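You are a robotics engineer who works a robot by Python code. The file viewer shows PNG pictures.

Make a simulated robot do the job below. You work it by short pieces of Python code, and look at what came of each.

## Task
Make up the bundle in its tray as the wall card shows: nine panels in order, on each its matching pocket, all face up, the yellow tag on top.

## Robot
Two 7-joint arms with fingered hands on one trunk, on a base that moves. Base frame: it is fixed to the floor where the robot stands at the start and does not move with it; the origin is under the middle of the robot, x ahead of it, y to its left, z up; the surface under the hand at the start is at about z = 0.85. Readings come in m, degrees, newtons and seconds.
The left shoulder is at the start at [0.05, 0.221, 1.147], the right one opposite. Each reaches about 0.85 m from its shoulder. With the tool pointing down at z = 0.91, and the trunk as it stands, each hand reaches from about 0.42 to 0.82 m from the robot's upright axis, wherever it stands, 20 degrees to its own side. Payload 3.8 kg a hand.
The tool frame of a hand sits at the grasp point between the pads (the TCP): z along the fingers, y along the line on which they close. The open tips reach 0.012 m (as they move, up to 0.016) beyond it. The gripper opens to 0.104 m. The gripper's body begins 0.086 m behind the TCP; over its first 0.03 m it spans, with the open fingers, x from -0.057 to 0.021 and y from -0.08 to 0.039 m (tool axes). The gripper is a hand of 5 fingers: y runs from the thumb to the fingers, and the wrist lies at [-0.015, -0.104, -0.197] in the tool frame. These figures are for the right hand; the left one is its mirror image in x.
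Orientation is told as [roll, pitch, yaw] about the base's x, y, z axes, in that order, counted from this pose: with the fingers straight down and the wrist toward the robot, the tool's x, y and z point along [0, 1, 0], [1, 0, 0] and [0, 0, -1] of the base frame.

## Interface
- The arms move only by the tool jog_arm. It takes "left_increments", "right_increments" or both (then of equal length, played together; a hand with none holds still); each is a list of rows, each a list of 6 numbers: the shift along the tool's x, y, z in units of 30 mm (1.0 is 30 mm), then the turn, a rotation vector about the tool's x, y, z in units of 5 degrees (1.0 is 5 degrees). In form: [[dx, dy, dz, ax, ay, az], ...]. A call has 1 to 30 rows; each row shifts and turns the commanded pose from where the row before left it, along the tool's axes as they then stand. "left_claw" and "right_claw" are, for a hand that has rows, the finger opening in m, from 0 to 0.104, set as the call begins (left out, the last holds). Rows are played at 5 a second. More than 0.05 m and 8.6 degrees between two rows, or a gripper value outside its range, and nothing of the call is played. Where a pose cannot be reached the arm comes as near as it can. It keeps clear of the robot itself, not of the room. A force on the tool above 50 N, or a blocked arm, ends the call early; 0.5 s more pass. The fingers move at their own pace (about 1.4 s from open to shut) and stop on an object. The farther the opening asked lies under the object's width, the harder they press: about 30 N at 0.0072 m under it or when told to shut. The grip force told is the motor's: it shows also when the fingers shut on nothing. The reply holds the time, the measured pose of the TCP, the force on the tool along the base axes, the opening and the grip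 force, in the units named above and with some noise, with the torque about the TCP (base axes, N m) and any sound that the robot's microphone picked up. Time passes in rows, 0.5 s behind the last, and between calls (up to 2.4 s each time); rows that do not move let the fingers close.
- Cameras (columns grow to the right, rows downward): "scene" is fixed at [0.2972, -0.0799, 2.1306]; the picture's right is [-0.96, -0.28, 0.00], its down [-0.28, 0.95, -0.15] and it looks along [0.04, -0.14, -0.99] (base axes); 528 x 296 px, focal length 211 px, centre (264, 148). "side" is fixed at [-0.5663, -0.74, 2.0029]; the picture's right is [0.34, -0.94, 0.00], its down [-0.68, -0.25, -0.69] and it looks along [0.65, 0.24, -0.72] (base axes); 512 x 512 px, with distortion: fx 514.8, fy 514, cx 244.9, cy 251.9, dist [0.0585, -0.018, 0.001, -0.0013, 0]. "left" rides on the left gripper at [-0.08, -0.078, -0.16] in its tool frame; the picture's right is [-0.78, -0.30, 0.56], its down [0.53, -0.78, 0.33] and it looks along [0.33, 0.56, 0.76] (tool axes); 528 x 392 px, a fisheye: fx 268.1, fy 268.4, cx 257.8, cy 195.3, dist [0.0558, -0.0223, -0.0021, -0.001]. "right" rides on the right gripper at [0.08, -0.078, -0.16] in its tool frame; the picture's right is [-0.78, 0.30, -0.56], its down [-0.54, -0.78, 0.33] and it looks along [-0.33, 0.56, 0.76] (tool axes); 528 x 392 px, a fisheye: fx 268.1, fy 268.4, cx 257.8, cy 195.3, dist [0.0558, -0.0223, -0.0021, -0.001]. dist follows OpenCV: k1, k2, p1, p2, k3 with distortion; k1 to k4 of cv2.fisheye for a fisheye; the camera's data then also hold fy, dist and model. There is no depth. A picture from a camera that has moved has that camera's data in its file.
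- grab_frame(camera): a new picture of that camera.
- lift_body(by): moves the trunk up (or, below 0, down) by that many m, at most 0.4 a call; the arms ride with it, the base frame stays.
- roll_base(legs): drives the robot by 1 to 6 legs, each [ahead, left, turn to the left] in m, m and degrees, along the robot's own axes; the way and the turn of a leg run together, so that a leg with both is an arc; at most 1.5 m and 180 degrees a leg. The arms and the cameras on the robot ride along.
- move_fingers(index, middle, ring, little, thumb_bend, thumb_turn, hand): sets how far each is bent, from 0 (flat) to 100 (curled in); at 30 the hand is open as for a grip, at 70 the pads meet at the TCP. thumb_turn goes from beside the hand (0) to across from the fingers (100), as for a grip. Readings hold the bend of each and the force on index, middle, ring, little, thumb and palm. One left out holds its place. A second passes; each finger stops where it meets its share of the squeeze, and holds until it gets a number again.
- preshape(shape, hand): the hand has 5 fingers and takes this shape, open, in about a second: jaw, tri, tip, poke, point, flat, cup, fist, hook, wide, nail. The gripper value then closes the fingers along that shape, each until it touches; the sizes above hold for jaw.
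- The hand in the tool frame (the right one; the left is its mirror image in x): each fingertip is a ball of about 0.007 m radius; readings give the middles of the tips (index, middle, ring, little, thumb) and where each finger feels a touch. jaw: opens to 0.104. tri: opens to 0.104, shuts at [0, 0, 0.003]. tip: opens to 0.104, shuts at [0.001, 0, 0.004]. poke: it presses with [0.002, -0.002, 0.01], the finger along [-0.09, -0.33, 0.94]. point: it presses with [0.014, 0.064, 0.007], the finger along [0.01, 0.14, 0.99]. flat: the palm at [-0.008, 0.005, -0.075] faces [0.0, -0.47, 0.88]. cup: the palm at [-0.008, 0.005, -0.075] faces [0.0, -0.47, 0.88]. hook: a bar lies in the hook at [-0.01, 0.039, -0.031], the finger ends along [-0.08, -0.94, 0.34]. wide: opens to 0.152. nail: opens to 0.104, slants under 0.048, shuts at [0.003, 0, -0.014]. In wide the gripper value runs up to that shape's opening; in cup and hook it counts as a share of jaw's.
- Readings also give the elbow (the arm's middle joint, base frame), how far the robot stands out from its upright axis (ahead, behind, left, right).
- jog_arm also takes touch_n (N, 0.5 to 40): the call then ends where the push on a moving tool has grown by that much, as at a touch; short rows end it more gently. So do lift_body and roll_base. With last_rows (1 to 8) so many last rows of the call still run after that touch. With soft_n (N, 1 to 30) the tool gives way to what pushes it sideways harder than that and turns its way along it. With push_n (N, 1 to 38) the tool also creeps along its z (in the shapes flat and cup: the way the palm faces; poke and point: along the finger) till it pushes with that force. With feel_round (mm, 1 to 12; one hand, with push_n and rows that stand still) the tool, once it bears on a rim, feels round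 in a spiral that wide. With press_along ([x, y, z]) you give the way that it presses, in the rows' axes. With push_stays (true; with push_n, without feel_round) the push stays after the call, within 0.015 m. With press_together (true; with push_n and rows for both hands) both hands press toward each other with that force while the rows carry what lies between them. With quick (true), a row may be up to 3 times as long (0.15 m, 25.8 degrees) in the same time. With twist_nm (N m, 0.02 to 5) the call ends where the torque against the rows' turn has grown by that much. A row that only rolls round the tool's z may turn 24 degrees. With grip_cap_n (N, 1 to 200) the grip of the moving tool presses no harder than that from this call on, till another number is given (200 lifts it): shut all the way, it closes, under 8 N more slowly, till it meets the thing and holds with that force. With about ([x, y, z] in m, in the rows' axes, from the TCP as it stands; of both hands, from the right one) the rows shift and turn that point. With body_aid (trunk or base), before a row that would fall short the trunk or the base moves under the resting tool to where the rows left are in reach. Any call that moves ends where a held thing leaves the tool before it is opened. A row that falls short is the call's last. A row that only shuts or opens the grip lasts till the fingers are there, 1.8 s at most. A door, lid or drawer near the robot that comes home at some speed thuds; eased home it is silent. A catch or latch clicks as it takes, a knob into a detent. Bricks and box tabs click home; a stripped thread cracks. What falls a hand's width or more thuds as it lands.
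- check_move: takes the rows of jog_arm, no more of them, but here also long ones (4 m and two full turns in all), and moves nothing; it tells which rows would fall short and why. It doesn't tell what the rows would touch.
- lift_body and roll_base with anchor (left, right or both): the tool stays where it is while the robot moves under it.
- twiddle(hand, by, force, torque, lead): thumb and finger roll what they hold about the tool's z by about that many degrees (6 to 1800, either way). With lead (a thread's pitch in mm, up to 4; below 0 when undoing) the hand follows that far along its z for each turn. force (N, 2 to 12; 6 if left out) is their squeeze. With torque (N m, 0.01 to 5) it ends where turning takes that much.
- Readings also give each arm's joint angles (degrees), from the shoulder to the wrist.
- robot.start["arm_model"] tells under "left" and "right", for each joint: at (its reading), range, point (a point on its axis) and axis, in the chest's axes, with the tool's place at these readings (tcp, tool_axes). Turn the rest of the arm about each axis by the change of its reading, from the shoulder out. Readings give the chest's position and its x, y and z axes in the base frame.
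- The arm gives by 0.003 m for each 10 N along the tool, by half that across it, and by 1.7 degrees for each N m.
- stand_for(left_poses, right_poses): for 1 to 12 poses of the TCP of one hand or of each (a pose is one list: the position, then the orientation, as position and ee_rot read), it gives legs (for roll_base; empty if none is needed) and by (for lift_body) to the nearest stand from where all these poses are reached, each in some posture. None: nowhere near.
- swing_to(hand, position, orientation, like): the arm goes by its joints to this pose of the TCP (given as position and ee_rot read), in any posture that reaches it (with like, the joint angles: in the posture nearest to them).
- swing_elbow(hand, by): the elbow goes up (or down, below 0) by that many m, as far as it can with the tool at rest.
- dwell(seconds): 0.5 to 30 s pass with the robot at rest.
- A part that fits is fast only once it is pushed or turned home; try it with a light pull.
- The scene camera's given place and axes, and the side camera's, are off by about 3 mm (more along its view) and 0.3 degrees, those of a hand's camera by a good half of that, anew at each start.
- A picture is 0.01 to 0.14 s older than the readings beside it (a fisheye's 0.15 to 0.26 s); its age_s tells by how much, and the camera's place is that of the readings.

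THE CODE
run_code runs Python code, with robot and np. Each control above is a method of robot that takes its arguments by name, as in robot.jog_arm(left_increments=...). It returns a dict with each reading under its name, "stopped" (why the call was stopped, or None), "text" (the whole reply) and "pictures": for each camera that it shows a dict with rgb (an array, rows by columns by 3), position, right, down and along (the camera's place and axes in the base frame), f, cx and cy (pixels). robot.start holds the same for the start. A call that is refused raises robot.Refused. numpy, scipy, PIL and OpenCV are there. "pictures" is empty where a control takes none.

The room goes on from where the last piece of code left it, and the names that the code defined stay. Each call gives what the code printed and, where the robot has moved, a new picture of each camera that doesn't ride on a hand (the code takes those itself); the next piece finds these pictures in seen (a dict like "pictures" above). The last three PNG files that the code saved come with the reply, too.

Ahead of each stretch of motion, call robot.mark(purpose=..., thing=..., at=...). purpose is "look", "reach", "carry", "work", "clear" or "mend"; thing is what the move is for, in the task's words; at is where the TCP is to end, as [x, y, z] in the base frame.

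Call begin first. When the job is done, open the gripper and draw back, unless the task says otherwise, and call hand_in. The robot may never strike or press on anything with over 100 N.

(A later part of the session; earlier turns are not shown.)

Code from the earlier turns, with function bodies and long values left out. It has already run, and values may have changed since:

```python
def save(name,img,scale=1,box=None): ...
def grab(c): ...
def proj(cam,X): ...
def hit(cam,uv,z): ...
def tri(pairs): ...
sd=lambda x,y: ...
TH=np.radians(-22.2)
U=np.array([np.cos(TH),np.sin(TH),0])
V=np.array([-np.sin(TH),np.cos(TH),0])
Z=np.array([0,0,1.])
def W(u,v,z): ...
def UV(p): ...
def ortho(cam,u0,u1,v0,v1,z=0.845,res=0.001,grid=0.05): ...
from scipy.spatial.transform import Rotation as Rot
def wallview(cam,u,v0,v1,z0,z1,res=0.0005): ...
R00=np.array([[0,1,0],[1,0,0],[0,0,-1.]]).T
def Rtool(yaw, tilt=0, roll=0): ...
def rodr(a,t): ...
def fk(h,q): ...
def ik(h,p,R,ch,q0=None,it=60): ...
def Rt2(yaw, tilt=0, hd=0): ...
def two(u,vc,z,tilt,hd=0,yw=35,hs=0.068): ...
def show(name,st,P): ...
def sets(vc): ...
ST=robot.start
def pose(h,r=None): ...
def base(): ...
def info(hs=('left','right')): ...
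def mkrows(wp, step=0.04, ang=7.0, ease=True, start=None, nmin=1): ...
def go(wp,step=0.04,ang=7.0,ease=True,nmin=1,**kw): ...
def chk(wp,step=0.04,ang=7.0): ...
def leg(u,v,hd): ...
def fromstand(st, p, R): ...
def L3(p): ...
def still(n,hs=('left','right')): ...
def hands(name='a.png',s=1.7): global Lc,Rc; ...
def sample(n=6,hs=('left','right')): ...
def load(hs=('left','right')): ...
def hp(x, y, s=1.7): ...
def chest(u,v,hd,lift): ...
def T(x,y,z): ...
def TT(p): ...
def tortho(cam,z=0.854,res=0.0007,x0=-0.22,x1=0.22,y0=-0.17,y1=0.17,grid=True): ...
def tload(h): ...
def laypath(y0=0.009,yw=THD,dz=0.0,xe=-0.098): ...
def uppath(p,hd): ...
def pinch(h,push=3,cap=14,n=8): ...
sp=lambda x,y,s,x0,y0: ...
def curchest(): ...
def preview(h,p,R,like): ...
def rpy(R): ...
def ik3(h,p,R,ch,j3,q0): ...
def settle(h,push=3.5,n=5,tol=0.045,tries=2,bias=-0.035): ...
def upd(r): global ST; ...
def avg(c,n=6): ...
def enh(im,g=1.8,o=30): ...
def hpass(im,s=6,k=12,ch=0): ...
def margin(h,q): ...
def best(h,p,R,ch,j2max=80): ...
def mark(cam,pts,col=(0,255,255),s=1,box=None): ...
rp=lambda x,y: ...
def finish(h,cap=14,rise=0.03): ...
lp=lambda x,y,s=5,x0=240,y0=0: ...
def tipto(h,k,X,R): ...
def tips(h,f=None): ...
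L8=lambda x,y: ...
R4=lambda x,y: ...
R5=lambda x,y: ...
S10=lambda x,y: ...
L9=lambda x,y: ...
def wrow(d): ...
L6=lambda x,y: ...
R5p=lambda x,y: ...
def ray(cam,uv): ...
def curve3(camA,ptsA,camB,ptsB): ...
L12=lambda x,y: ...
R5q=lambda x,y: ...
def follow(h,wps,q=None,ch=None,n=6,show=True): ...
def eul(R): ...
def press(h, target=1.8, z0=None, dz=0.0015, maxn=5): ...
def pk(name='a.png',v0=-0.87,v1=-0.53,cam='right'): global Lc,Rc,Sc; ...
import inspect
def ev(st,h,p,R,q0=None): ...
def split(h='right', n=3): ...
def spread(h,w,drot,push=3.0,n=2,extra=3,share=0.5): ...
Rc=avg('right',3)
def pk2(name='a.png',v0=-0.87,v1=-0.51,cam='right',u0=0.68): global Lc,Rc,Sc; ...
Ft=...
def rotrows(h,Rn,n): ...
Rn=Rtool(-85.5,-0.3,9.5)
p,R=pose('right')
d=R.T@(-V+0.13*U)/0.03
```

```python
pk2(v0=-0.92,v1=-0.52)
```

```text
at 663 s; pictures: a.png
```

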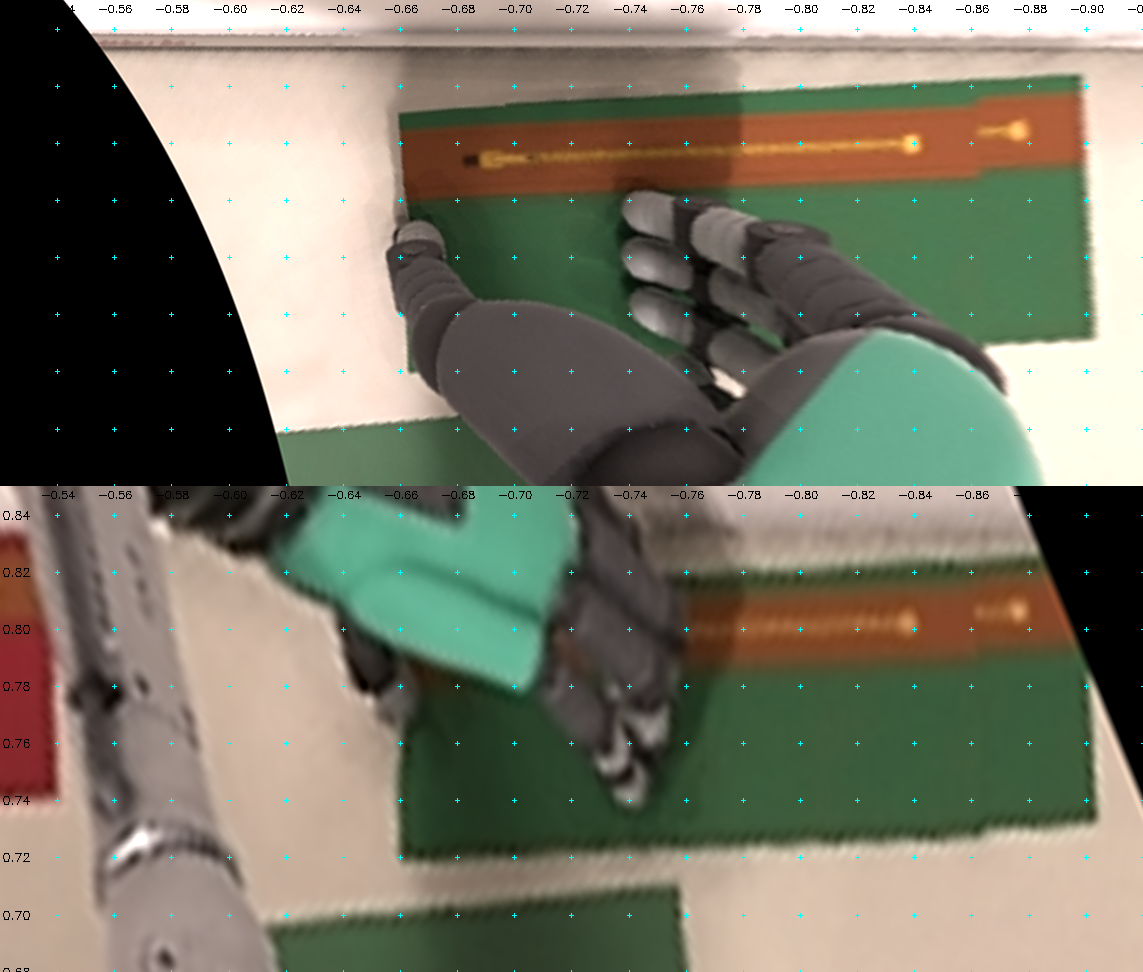

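```python
p,R=pose('right')
Rd=Rtool(-87,4.5,9)
p1=tipto('right',4,W(0.765,-0.680,0.8585),Rd)
robot.mark(purpose='work',thing='top green pocket: slide it off the lower one',at=[float(x) for x in W(0.765,-0.62,0.865)])
go({'right':[(p+0.004*Z,R),(p1+0.004*Z,Rd),(p1,Rd)]},step=0.006,ease=False)
upd(robot.jog_arm(**still(2,['right']),push_n=2.0));split()
p,R=pose('right');d=R.T@(V-0.03*U)/0.03
upd(robot.jog_arm(right_increments=[list(d*s)+[-0.03,0,0] for s in (0.005,0.011,0.016,0.017,0.017,0.016,0.011,0.005)]+[[0]*6]*1,push_n=2.0,right_claw=0.088))
split();info(['right'])
```

```text
F 4.03 tx 0.156 thumb 3.98 fingers 0.05 Fuv [0.14 0.07] w 0.0614 tips [[np.float64(0.7572), np.float64(-0.7589), np.float64(0.8632)], [np.float64(0.7424), np.float64(-0.7612), np.float64(0.8641)], [np.float64(0.7654), np.float64(-0.6807), np.float64(0.8588)]]
  F 5.70 tx 0.247 thumb 5.23 fingers 0.47 Fuv [ 1.16 -1.25] w 0.0885 tips [[np.float64(0.7547), np.float64(-0.6721), np.float64(0.8655)], [np.float64(0.7391), np.float64(-0.6735), np.float64(0.8663)], [np.float64(0.7609), np.float64(-0.5697), np.float64(0.859)]]
t 667.3 base [ 0.099 -0.285  9.1  ] chest [-0.0256, -0.3021, 1.2141] [0.9709, -0.2268, -0.0776]
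right uvz [ 0.7631 -0.6208  0.8671] rot [  9.1  -5.3 -87.2] F [0.6, -1.6, 5.7] w 0.0885 g 0.0 ff [0.0, 0.1, 0.0, 0.0, 0.0, 0.0] q [ 59  35 -52  59  15 -95 113] el [ 0.4  -0.61  1.08]
at 667 s; pictures: scene, side
```

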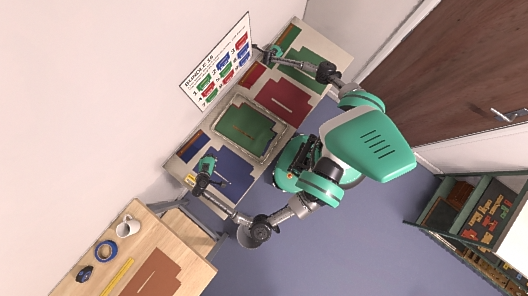

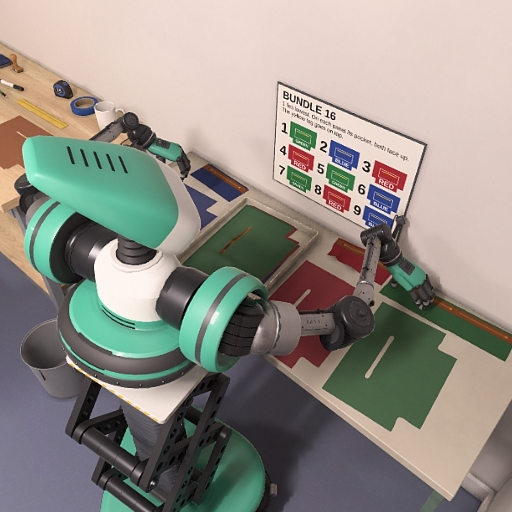

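```python
pk2(v0=-0.92,v1=-0.52)
```

```text
at 667 s; pictures: a.png
```

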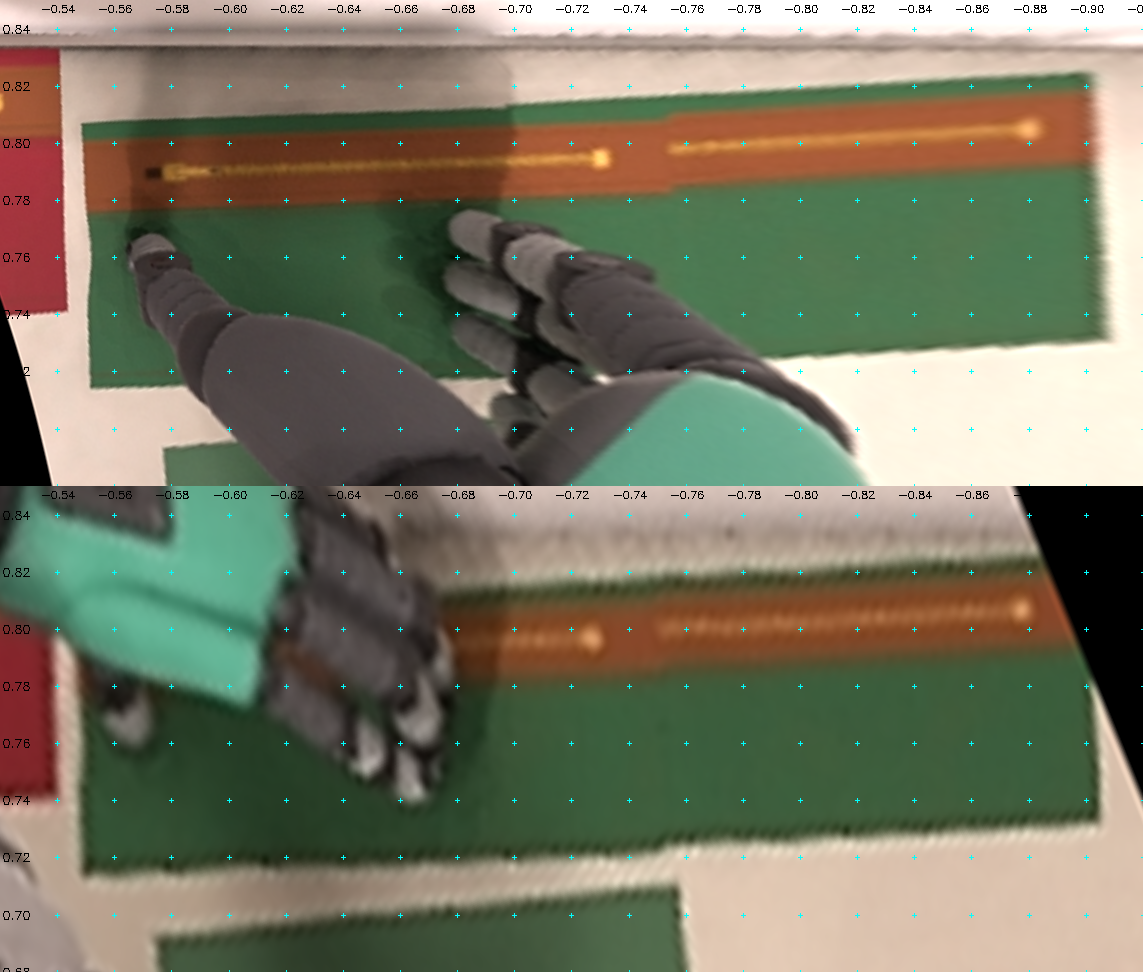

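```python
robot.mark(purpose='reach',thing='green pocket',at=[float(x) for x in W(0.763,-0.621,0.863)])
p,R=pose('right');e=-Rot.from_matrix(Rot.from_euler('z',-TH).as_matrix()@R@R00.T).as_euler('xyz',degrees=True)[1]
Rn=Rtool(-87,2.0,9)
upd(robot.jog_arm(right_increments=rotrows('right',Rn,2)+[[0]*6]*3,about=[0,-0.0517,0.0095],push_n=4.0));Ft,Ff=split()
for k in range(2):
    if abs(Ft-Ff)>1.2:
        upd(robot.jog_arm(right_increments=[[0,0,0,0.045*(Ft-Ff),0,0]]+[[0]*6]*2,push_n=4.0));Ft,Ff=split()
info(['right'])
upd(robot.jog_arm(right_increments=[[0,0,0,-0.04,0,0]]*2+[[0]*6]*2,right_claw=0.055,push_n=4.0));split()
```

```text
F 3.06 tx 0.150 thumb 2.94 fingers 0.12 Fuv [ 0.   -0.64] w 0.0902 tips [[np.float64(0.7538), np.float64(-0.673), np.float64(0.8601)], [np.float64(0.7382), np.float64(-0.6744), np.float64(0.8609)], [np.float64(0.7599), np.float64(-0.5688), np.float64(0.8591)]]
  F 4.77 tx -0.136 thumb 1.00 fingers 3.77 Fuv [-0.2  0.6] w 0.0864 tips [[np.float64(0.7542), np.float64(-0.6733), np.float64(0.8593)], [np.float64(0.7387), np.float64(-0.6749), np.float64(0.8601)], [np.float64(0.7596), np.float64(-0.5678), np.float64(0.8603)]]
  F 4.96 tx 0.253 thumb 4.87 fingers 0.09 Fuv [-0.42  0.65] w 0.0888 tips [[np.float64(0.7552), np.float64(-0.6717), np.float64(0.8593)], [np.float64(0.7396), np.float64(-0.6732), np.float64(0.8601)], [np.float64(0.7609), np.float64(-0.5677), np.float64(0.8585)]]
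t 670.9 base [ 0.099 -0.285  9.1  ] chest [-0.0256, -0.3018, 1.2141] [0.9709, -0.2268, -0.0775]
right uvz [ 0.7632 -0.6204  0.8636] rot [  8.8  -2.2 -86.7] F [0.3, 0.2, 4.7] w 0.0888 g 0.0 ff [0.1, 0.0, 0.0, 0.0, 0.0, 0.0] q [ 58  35 -50  59  17 -94 111] el [ 0.4  -0.61  1.08]
  F 3.96 tx 0.089 thumb 3.66 fingers 0.30 Fuv [0.01 1.2 ] w 0.0461 tips [[np.float64(0.7544), np.float64(-0.6531), np.float64(0.8606)], [np.float64(0.7389), np.float64(-0.6526), np.float64(0.8593)], [np.float64(0.7625), np.float64(-0.5939), np.float64(0.8598)]]
at 672 s; pictures: scene, side
```

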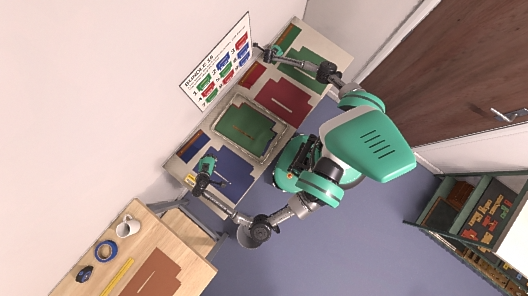

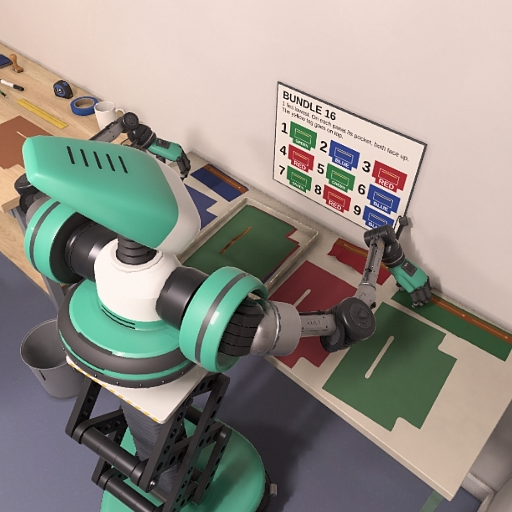

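```python
pk2(v0=-0.92,v1=-0.52)
save('b.png',enh(Rc['rgb'],1.4,0),4,(120,90,380,350))
```

```text
at 673 s; pictures: a.png, b.png
```

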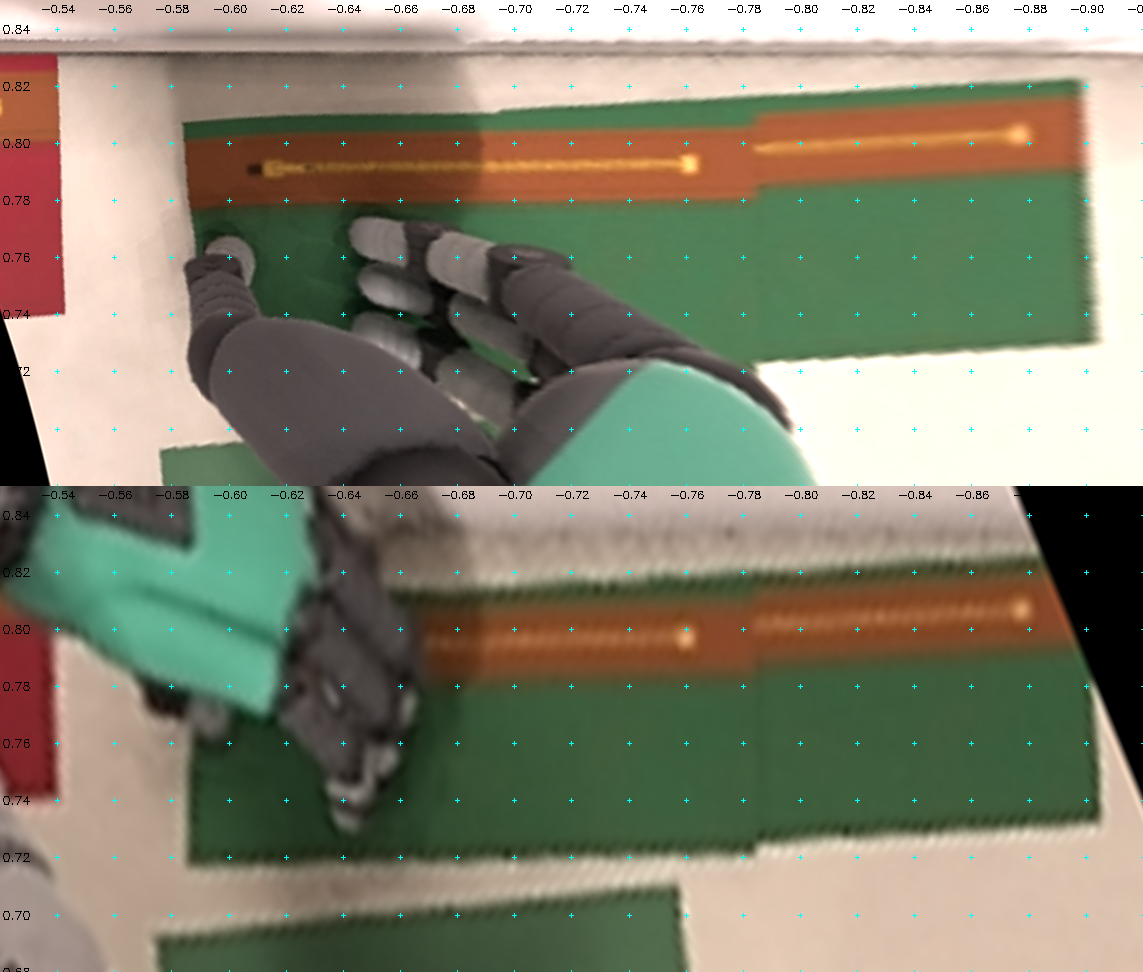

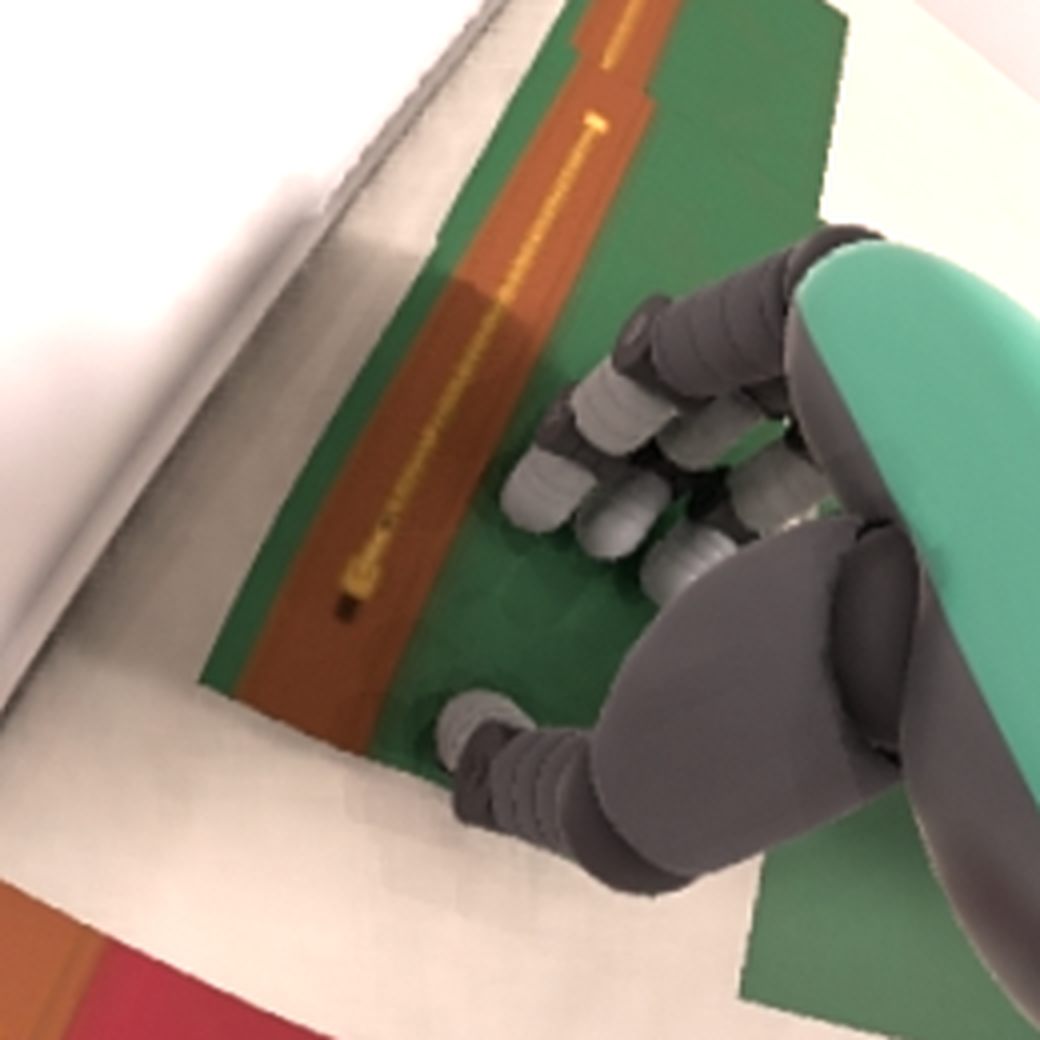

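```python
robot.mark(purpose='mend',thing='green pocket: balance the pinch',at=[float(x) for x in W(0.763,-0.621,0.863)])
upd(robot.jog_arm(right_increments=[[0,0,0,0,0,0]]*4,right_claw=0.088,push_n=3.0));split()
def balance(h,push=4.5,tol=1.2,tries=4,bias=0.0):
    for k in range(tries):
        Ft,Ff=split(h);e=Ft-Ff-bias
        if abs(e)<tol and Ft+Ff>0.6*push: return True
        d=0.085*e if min(Ft,Ff)>0.5 else 0.1*e+0.1*np.sign(e)
        upd(robot.jog_arm(**{h+'_increments':[[0,0,0,float(d/5),0,0]]+[[0]*6]*2},push_n=push))
    Ft,Ff=split(h);return abs(Ft-Ff-bias)<tol
print(balance('right'));info(['right'])
```

```text
F 3.45 tx 0.166 thumb 3.34 fingers 0.11 Fuv [ 0.12 -0.06] w 0.0865 tips [[np.float64(0.755), np.float64(-0.6729), np.float64(0.8593)], [np.float64(0.7371), np.float64(-0.6745), np.float64(0.8609)], [np.float64(0.7598), np.float64(-0.5709), np.float64(0.8576)]]
  F 3.45 tx 0.166 thumb 3.34 fingers 0.11 Fuv [ 0.12 -0.06] w 0.0865 tips [[np.float64(0.755), np.float64(-0.6729), np.float64(0.8593)], [np.float64(0.7371), np.float64(-0.6745), np.float64(0.8609)], [np.float64(0.7598), np.float64(-0.5709), np.float64(0.8576)]]
  F 4.91 tx 0.259 thumb 4.86 fingers 0.05 Fuv [-0.01 -0.67] w 0.0876 tips [[np.float64(0.7554), np.float64(-0.6729), np.float64(0.8591)], [np.float64(0.7375), np.float64(-0.6746), np.float64(0.8607)], [np.float64(0.76), np.float64(-0.5685), np.float64(0.8571)]]
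  F 3.91 tx 0.192 thumb 3.79 fingers 0.12 Fuv [-0.02  0.24] w 0.0879 tips [[np.float64(0.7548), np.float64(-0.6728), np.float64(0.8589)], [np.float64(0.737), np.float64(-0.6745), np.float64(0.8605)], [np.float64(0.7599), np.float64(-0.5701), np.float64(0.8578)]]
  F 4.07 tx 0.008 thumb 2.13 fingers 1.94 Fuv [-0.24 -0.23] w 0.0874 tips [[np.float64(0.755), np.float64(-0.6746), np.float64(0.8576)], [np.float64(0.7372), np.float64(-0.6742), np.float64(0.8599)], [np.float64(0.7594), np.float64(-0.5709), np.float64(0.8579)]]
True
t 677.1 base [ 0.099 -0.285  9.1  ] chest [-0.0249, -0.2999, 1.2146] [0.9708, -0.2268, -0.0778]
right uvz [ 0.7619 -0.6218  0.8622] rot [  8.8  -1.5 -86.7] F [0.6, 0.2, 4.6] w 0.0874 g 0.1 ff [0.0, 0.1, 0.1, 0.1, 0.0, 0.0] q [ 58  35 -50  59  18 -94 111] el [ 0.4  -0.62  1.08]
at 677 s; pictures: scene, side
```

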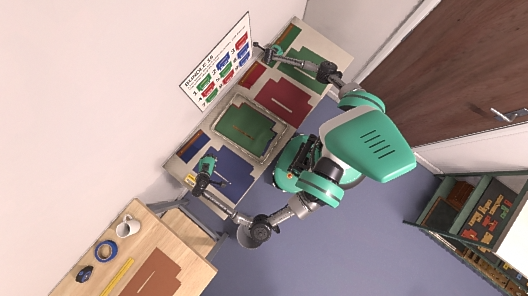

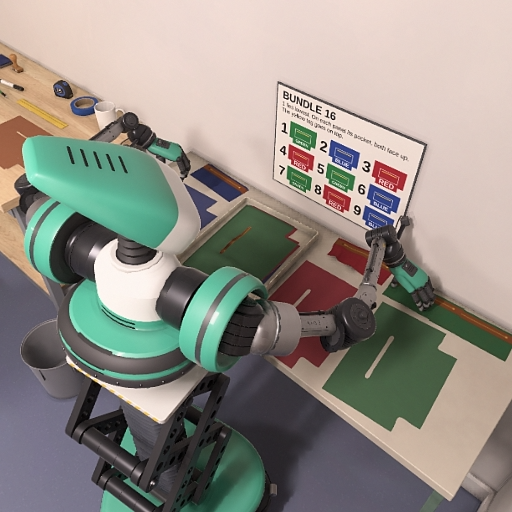

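```python
pk2(v0=-0.92,v1=-0.52)
```

```text
at 677 s; pictures: a.png
```

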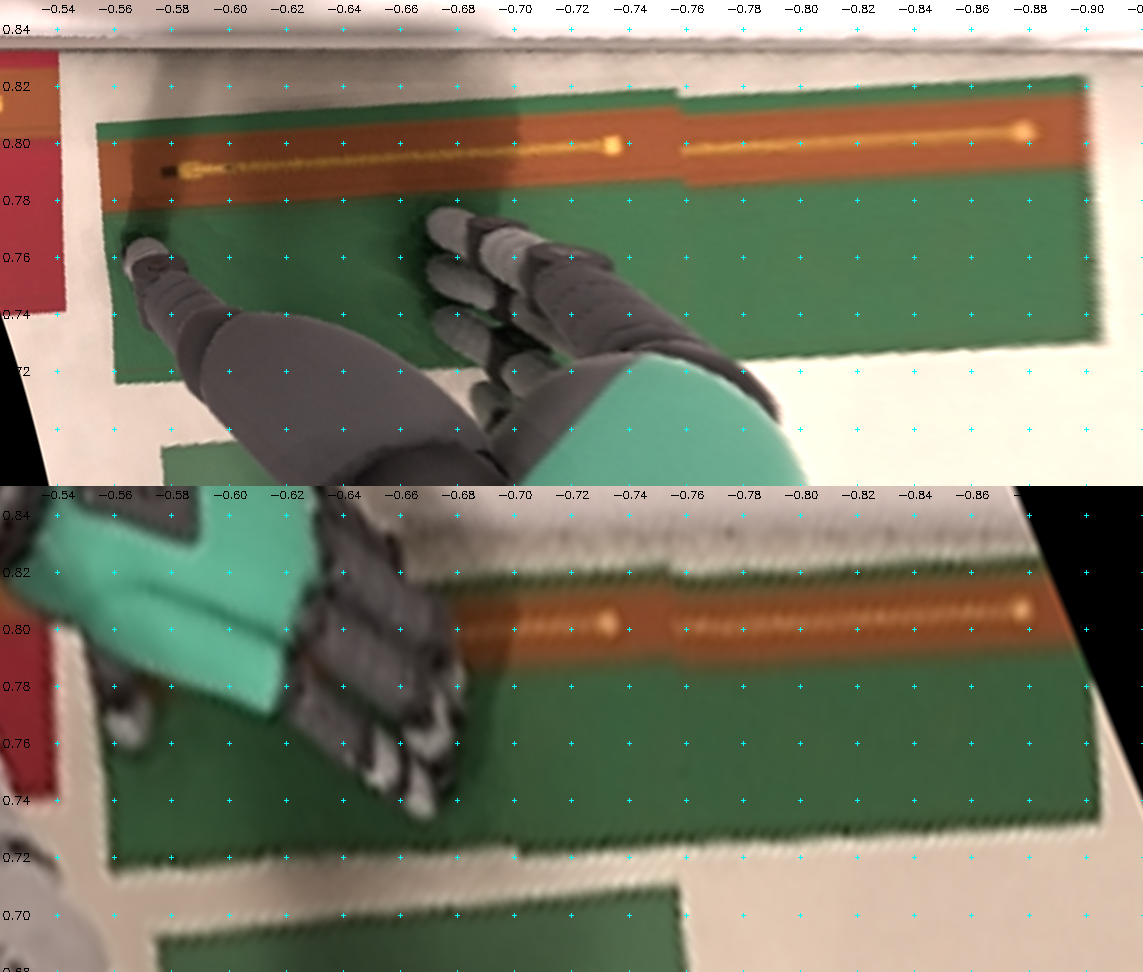

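```python
robot.mark(purpose='reach',thing='green pocket',at=[float(x) for x in pose('right')[0]])
upd(robot.jog_arm(right_increments=[[0,0,0.005,0.015,0,0]]+[[0]*6]*3,right_claw=0.058));split()
```

```text
F 5.12 tx -0.157 thumb 0.00 fingers 5.12 Fuv [-0.2  -0.27] w 0.0449 tips [[np.float64(0.7538), np.float64(-0.6546), np.float64(0.8569)], [np.float64(0.7384), np.float64(-0.6522), np.float64(0.8583)], [np.float64(0.7624), np.float64(-0.5982), np.float64(0.8599)]]
at 679 s; pictures: scene, side
```

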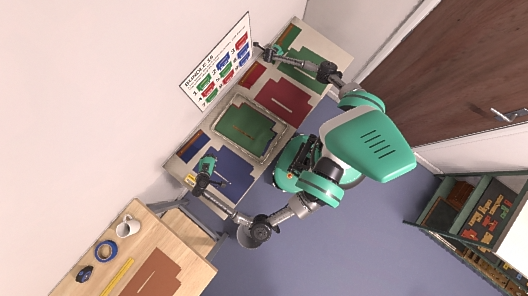

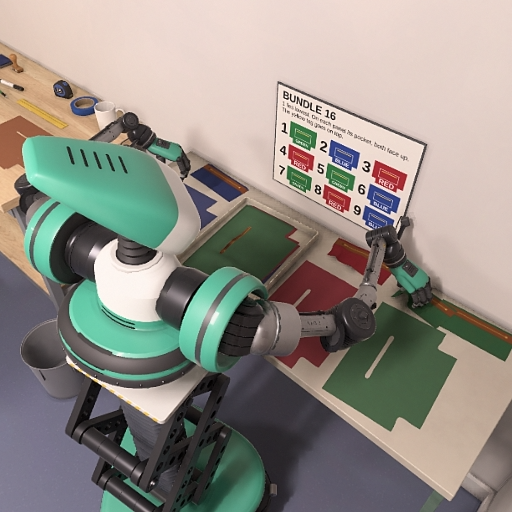

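```python
pk2(v0=-0.92,v1=-0.52)
save('b.png',enh(Rc['rgb'],1.4,0),4,(120,90,380,350))
```

```text
at 679 s; pictures: a.png, b.png
```

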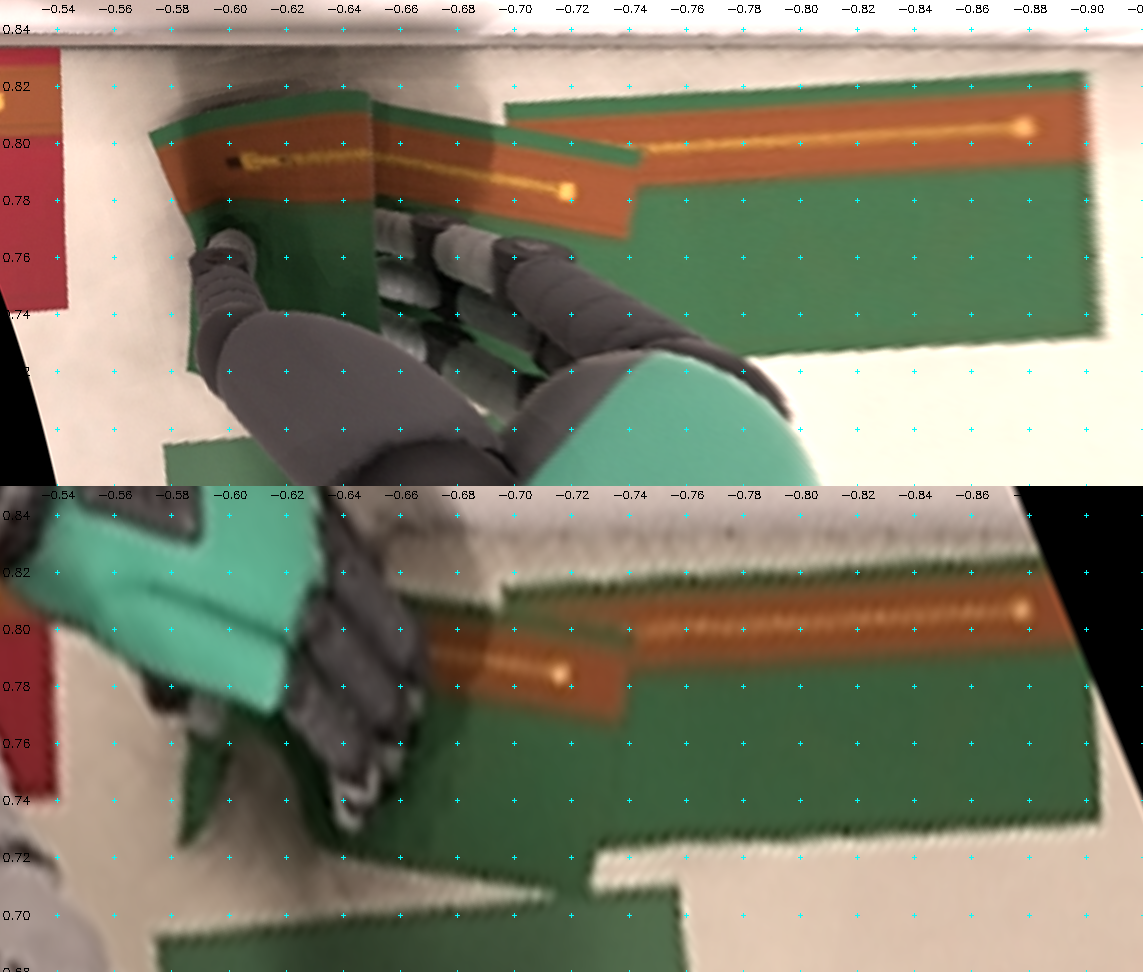

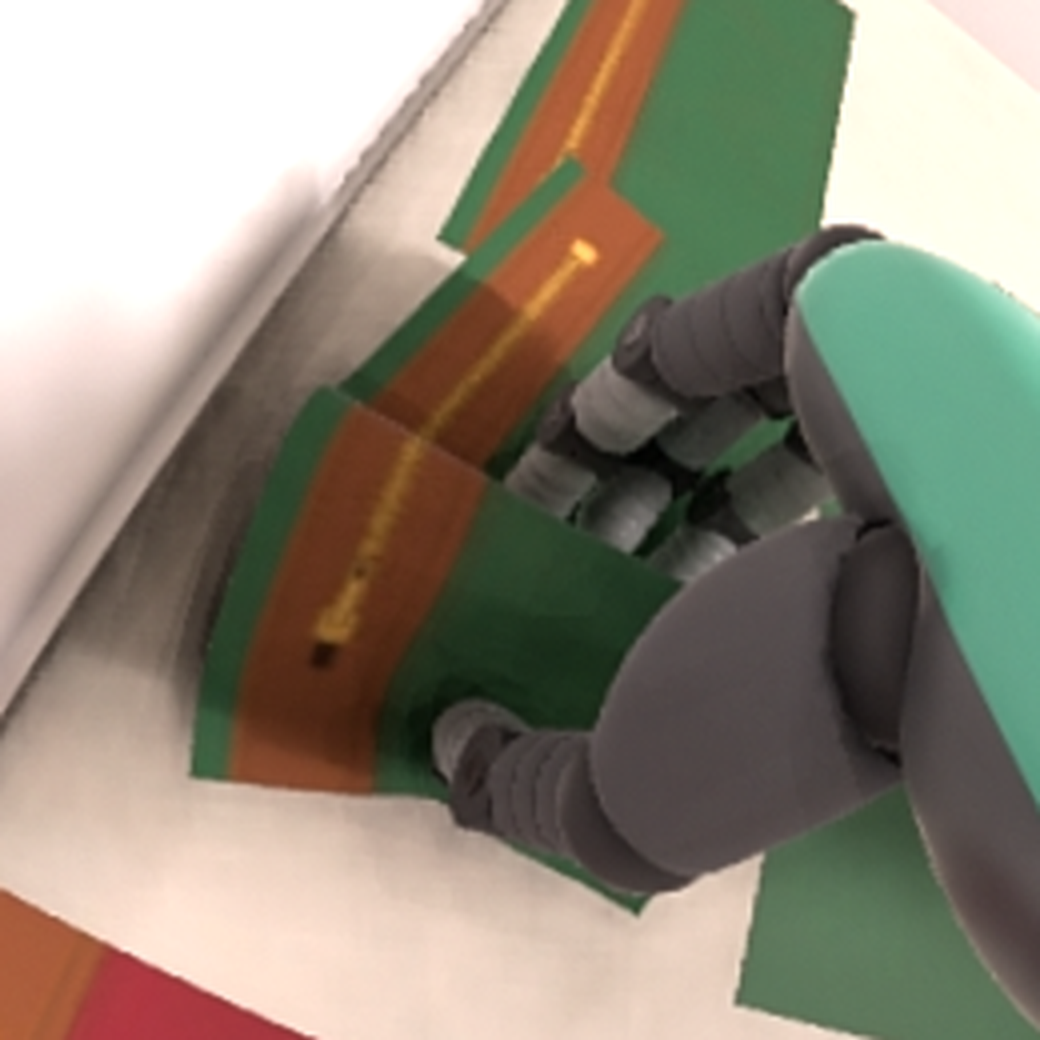

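```python
upd(robot.jog_arm(right_increments=[[0,0,-0.02,-0.2,0,0]]+[[0]*6]*5,right_claw=0.0,grip_cap_n=10))
print(ST['right_gripper_width'],ST['right_grasp_force'],ST['right_finger forces'])
if ST['right_grasp_force']<7: upd(robot.jog_arm(**still(2,['right'])))
info(['right'])
wp=[(W(0.755,-0.635,0.92),Rtool(-85,2,8)),(W(0.73,-0.64,1.02),Rtool(-75,4,6))]
follow('right',wp+[(W(0.69,-0.50,1.06),Rtool(-48,6,3)),(W(0.67,-0.30,1.065),Rtool(-12,9,0)),(T(0.08,0.015,1.045),Rtool(10,10,0))])
```

```text
0.0123 9.7 [0.0, 0.1, 0.1, 0.0, 0.1, 0.0]
t 680.7 base [ 0.099 -0.285  9.1  ] chest [-0.0251, -0.3001, 1.2146] [0.9708, -0.2268, -0.0776]
right uvz [ 0.7635 -0.6218  0.863 ] rot [  8.9  -2.4 -86.8] F [0.4, -1.2, 4.4] w 0.0123 g 9.7 ff [0.0, 0.1, 0.1, 0.0, 0.1, 0.0] q [ 58  35 -50  58  17 -94 111] el [ 0.4  -0.62  1.08]
[ 0.755 -0.635  0.92 ] [  60.   41.  -48.   67.   20. -100.  107.] 0.0001
[ 0.73 -0.64  1.02] [  64.   50.  -46.   84.   25. -108.   95.] 0.0
[ 0.69 -0.5   1.06] [  69.   48.  -53.  103.   31. -112.   88.] 0.0
[ 0.67  -0.3    1.065] [  75.   30.  -62.  104.   29. -103.   74.] 0.0
[ 0.659 -0.136  1.045] [ 77.  11. -69.  88.  28. -88.  65.] 0.0
at 681 s; pictures: scene, side
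```

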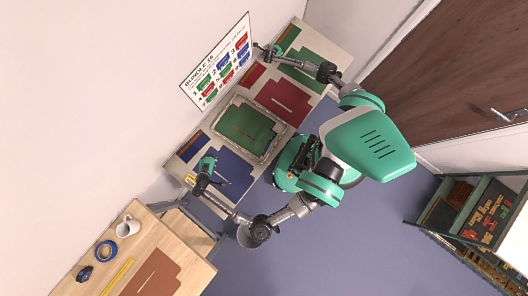

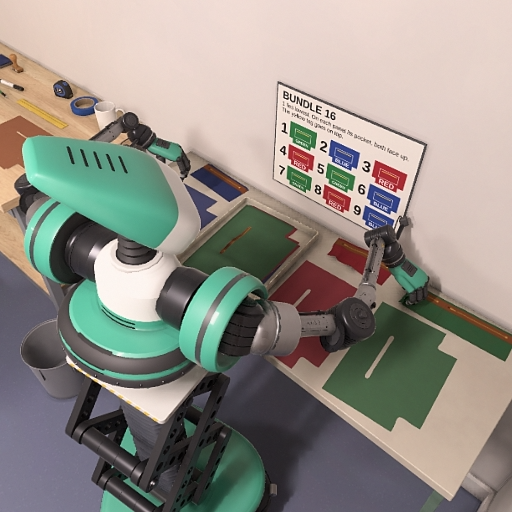

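```python
pk2(v0=-0.92,v1=-0.52)
save('b.png',enh(Rc['rgb'],1.4,0),4,(120,90,380,350))
```

```text
at 681 s; pictures: a.png, b.png
```

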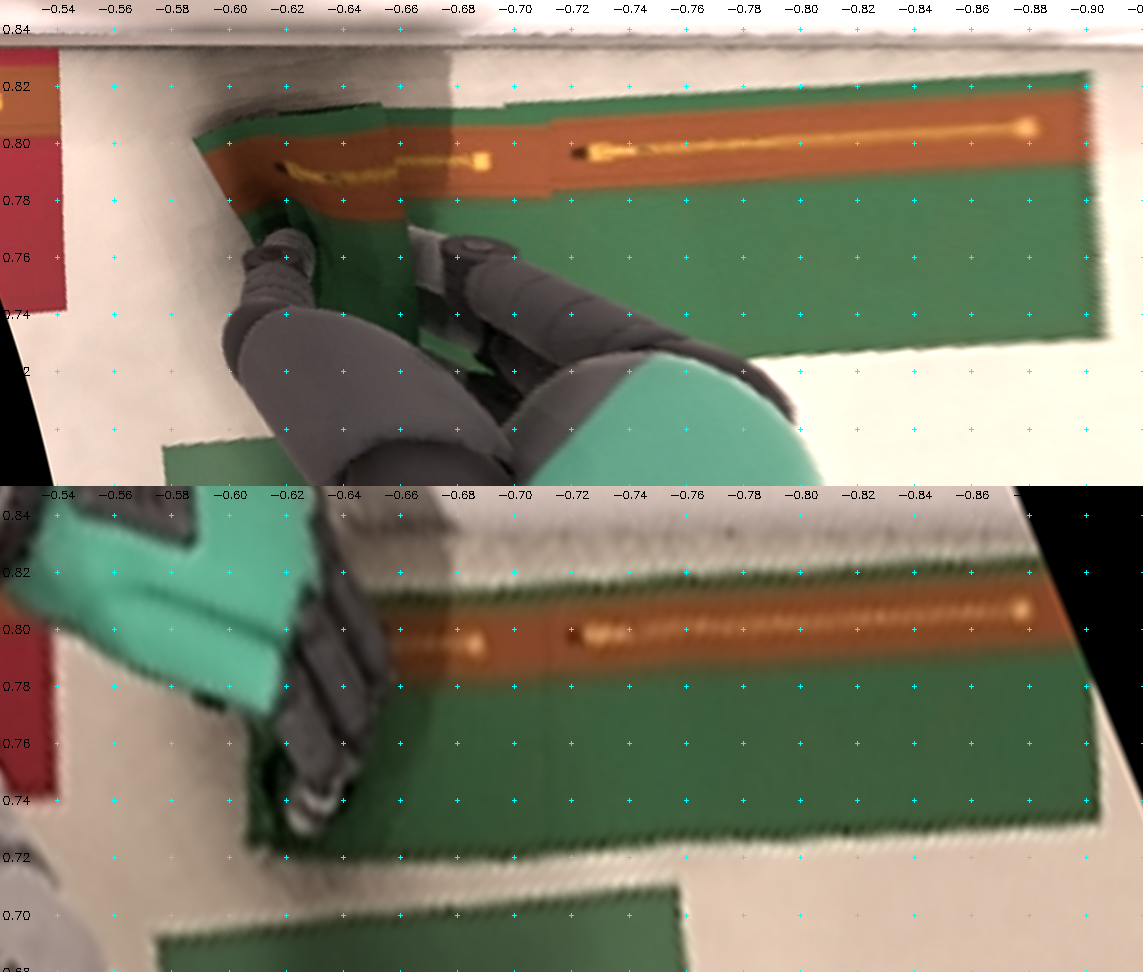

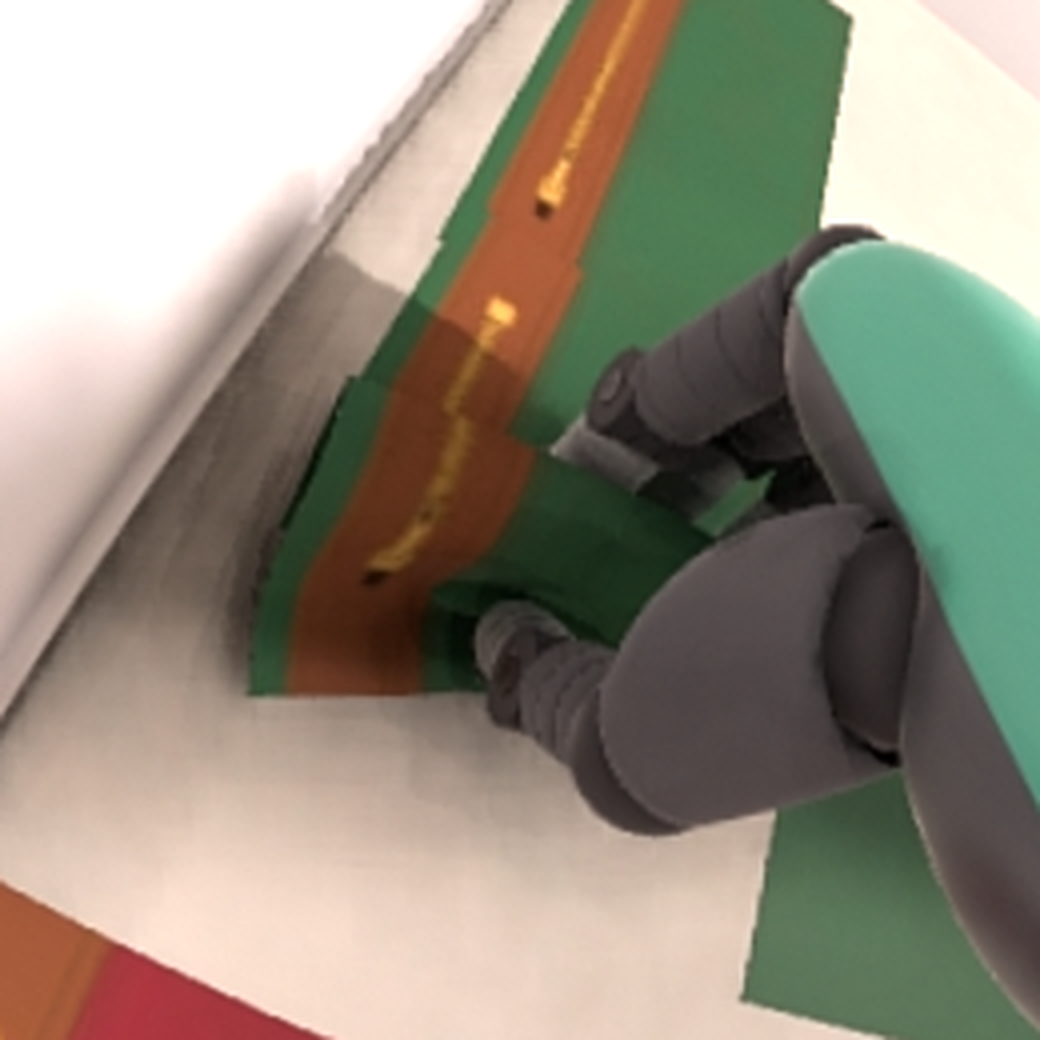

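```python
upd(robot.jog_arm(right_increments=[[0,0,-0.06,0,0,0]]+[[0]*6]*2));print(ST['right_gripper_width'],ST['right_grasp_force'])
robot.mark(purpose='carry',thing='green pocket',at=[float(x) for x in T(-0.074,0.015,0.872)])
wp=[(W(0.757,-0.63,0.91),Rtool(-85,2,8)),(W(0.735,-0.61,0.99),Rtool(-75,4,6)),(W(0.69,-0.49,1.02),Rtool(-48,6,3)),(W(0.65,-0.30,1.02),Rtool(-14,8,0)),(T(0.03,0.015,0.995),Rtool(5,10,0))]
r=chk({'right':wp})
if 'every row is in reach' in r['text']:
    go({'right':wp});info(['right'])
```

```text
0.0063 10.2
every row is in reach
right fingertips at the last pose, as now bent (base frame): [[0.522, -0.357, 0.992], [0.516, -0.373, 0.993], [0.507, -0.387, 0.995], [0.502, -0.402, 1.008], [0.506, -0.357, 0.993]]
t 686.3 base [ 0.099 -0.285  9.1  ] chest [-0.0244, -0.3022, 1.2153] [0.9708, -0.2268, -0.078]
right uvz [ 0.6085 -0.1393  0.9943] rot [ 0.1 -9.9  4.8] F [-1.0, 0.0, 1.1] w 0.0063 g 9.8 ff [0.0, 0.0, 0.0, 0.1, 0.1, 0.0] q [ 68  10 -71  97  19 -96  73] el [ 0.43 -0.49  1.09]
at 686 s; pictures: scene, side
```

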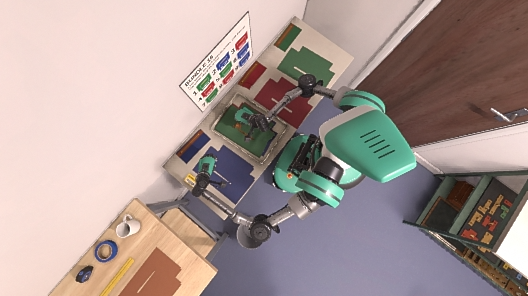

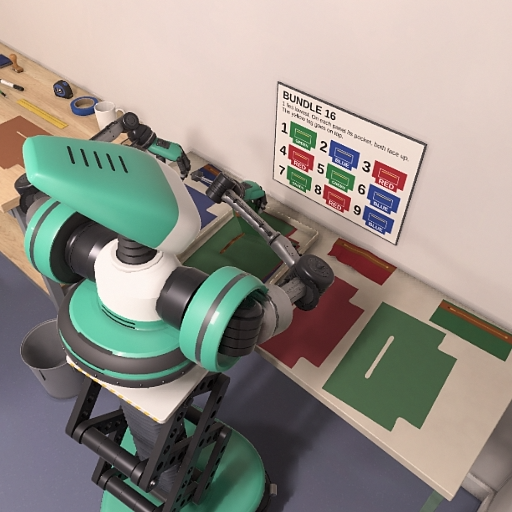

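```python
hands('a.png');Sc=avg('side',4);save('b.png',Sc['rgb'],5,(150,150,350,320))
```

```text
at 686 s; pictures: a.png, b.png
```

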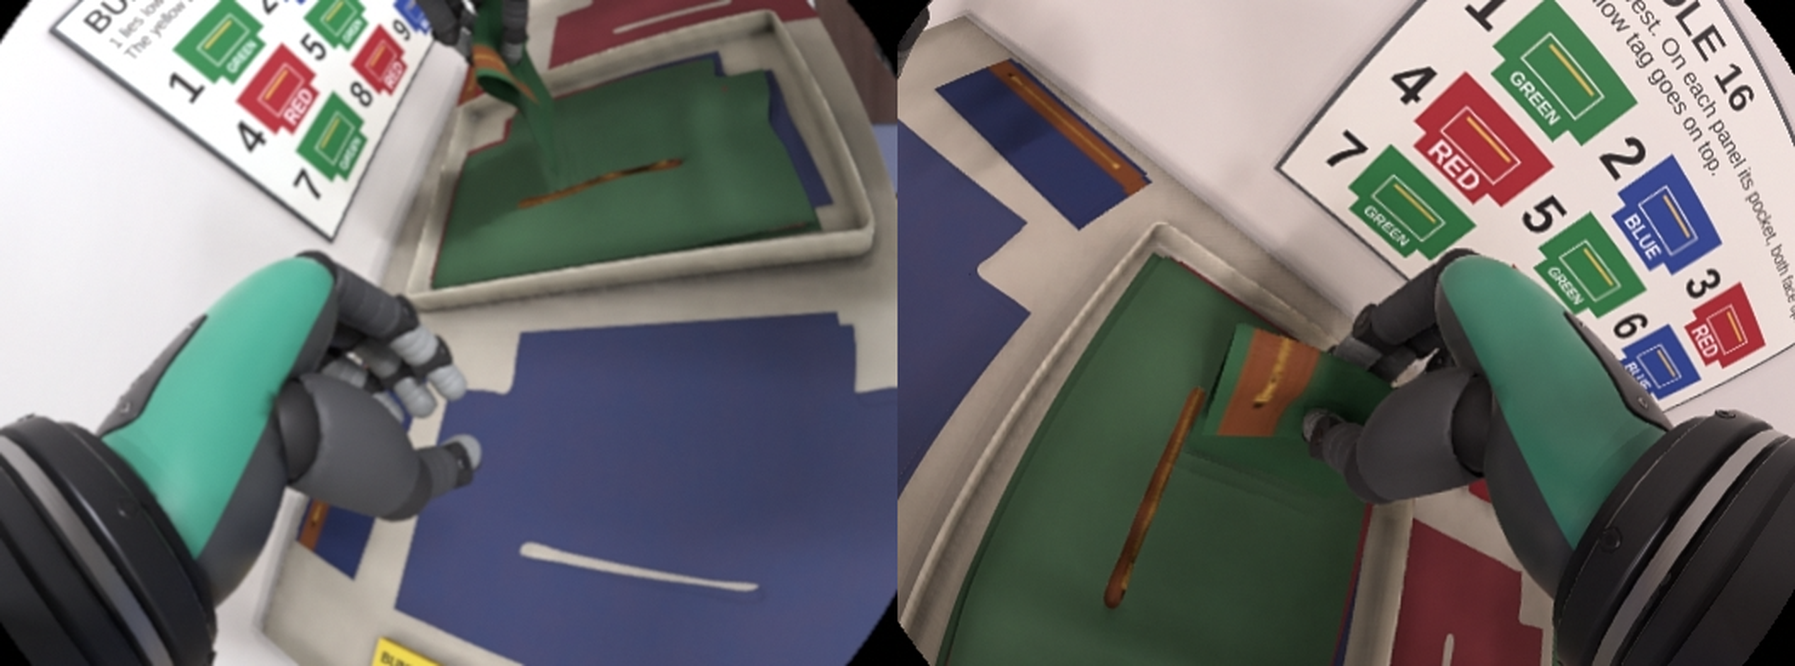

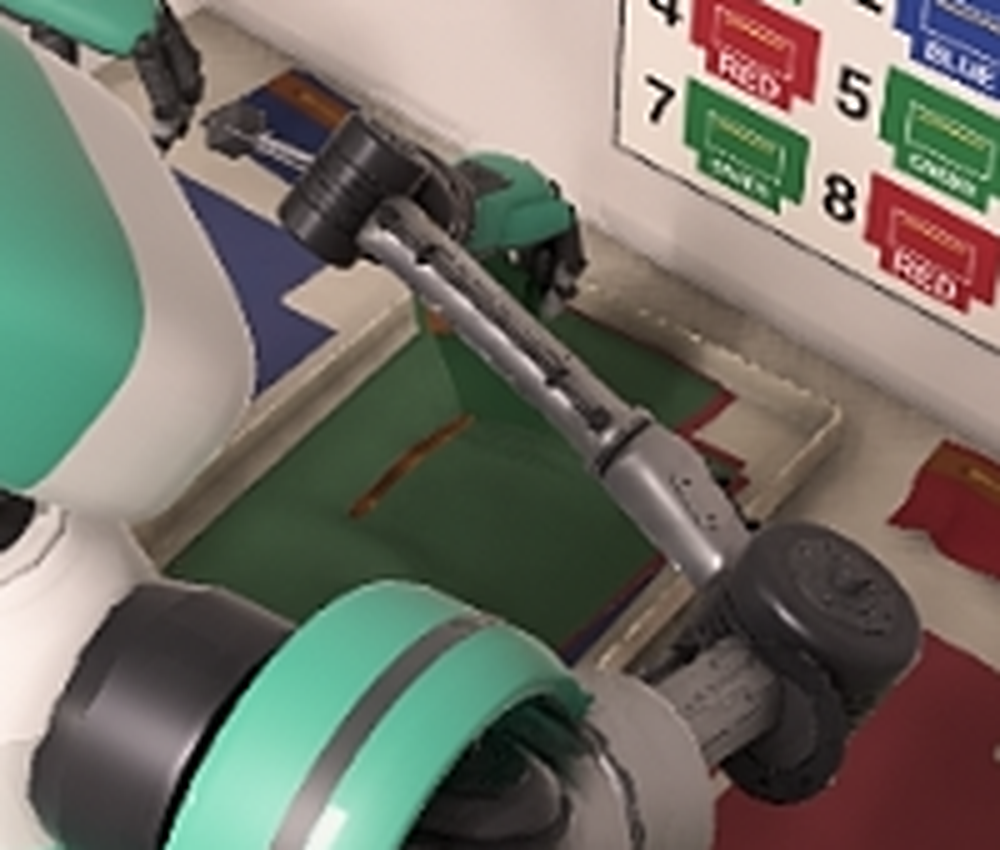

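```python
Lc=avg('left',4);Rc=avg('right',4)
save('a.png',enh(Lc['rgb'],2.2,0),8,(250,0,370,130))
save('b.png',enh(Rc['rgb'],2.5,0),6,(140,170,320,320))
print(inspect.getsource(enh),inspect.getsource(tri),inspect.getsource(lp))
```

```text
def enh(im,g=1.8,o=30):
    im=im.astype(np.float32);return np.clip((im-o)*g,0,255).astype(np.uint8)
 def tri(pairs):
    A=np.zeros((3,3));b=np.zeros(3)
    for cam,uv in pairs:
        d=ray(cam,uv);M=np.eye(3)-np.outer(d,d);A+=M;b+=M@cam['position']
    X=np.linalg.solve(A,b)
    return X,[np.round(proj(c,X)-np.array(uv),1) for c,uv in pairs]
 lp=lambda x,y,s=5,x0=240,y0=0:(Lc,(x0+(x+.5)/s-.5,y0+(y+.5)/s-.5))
at 686 s; pictures: a.png, b.png
```

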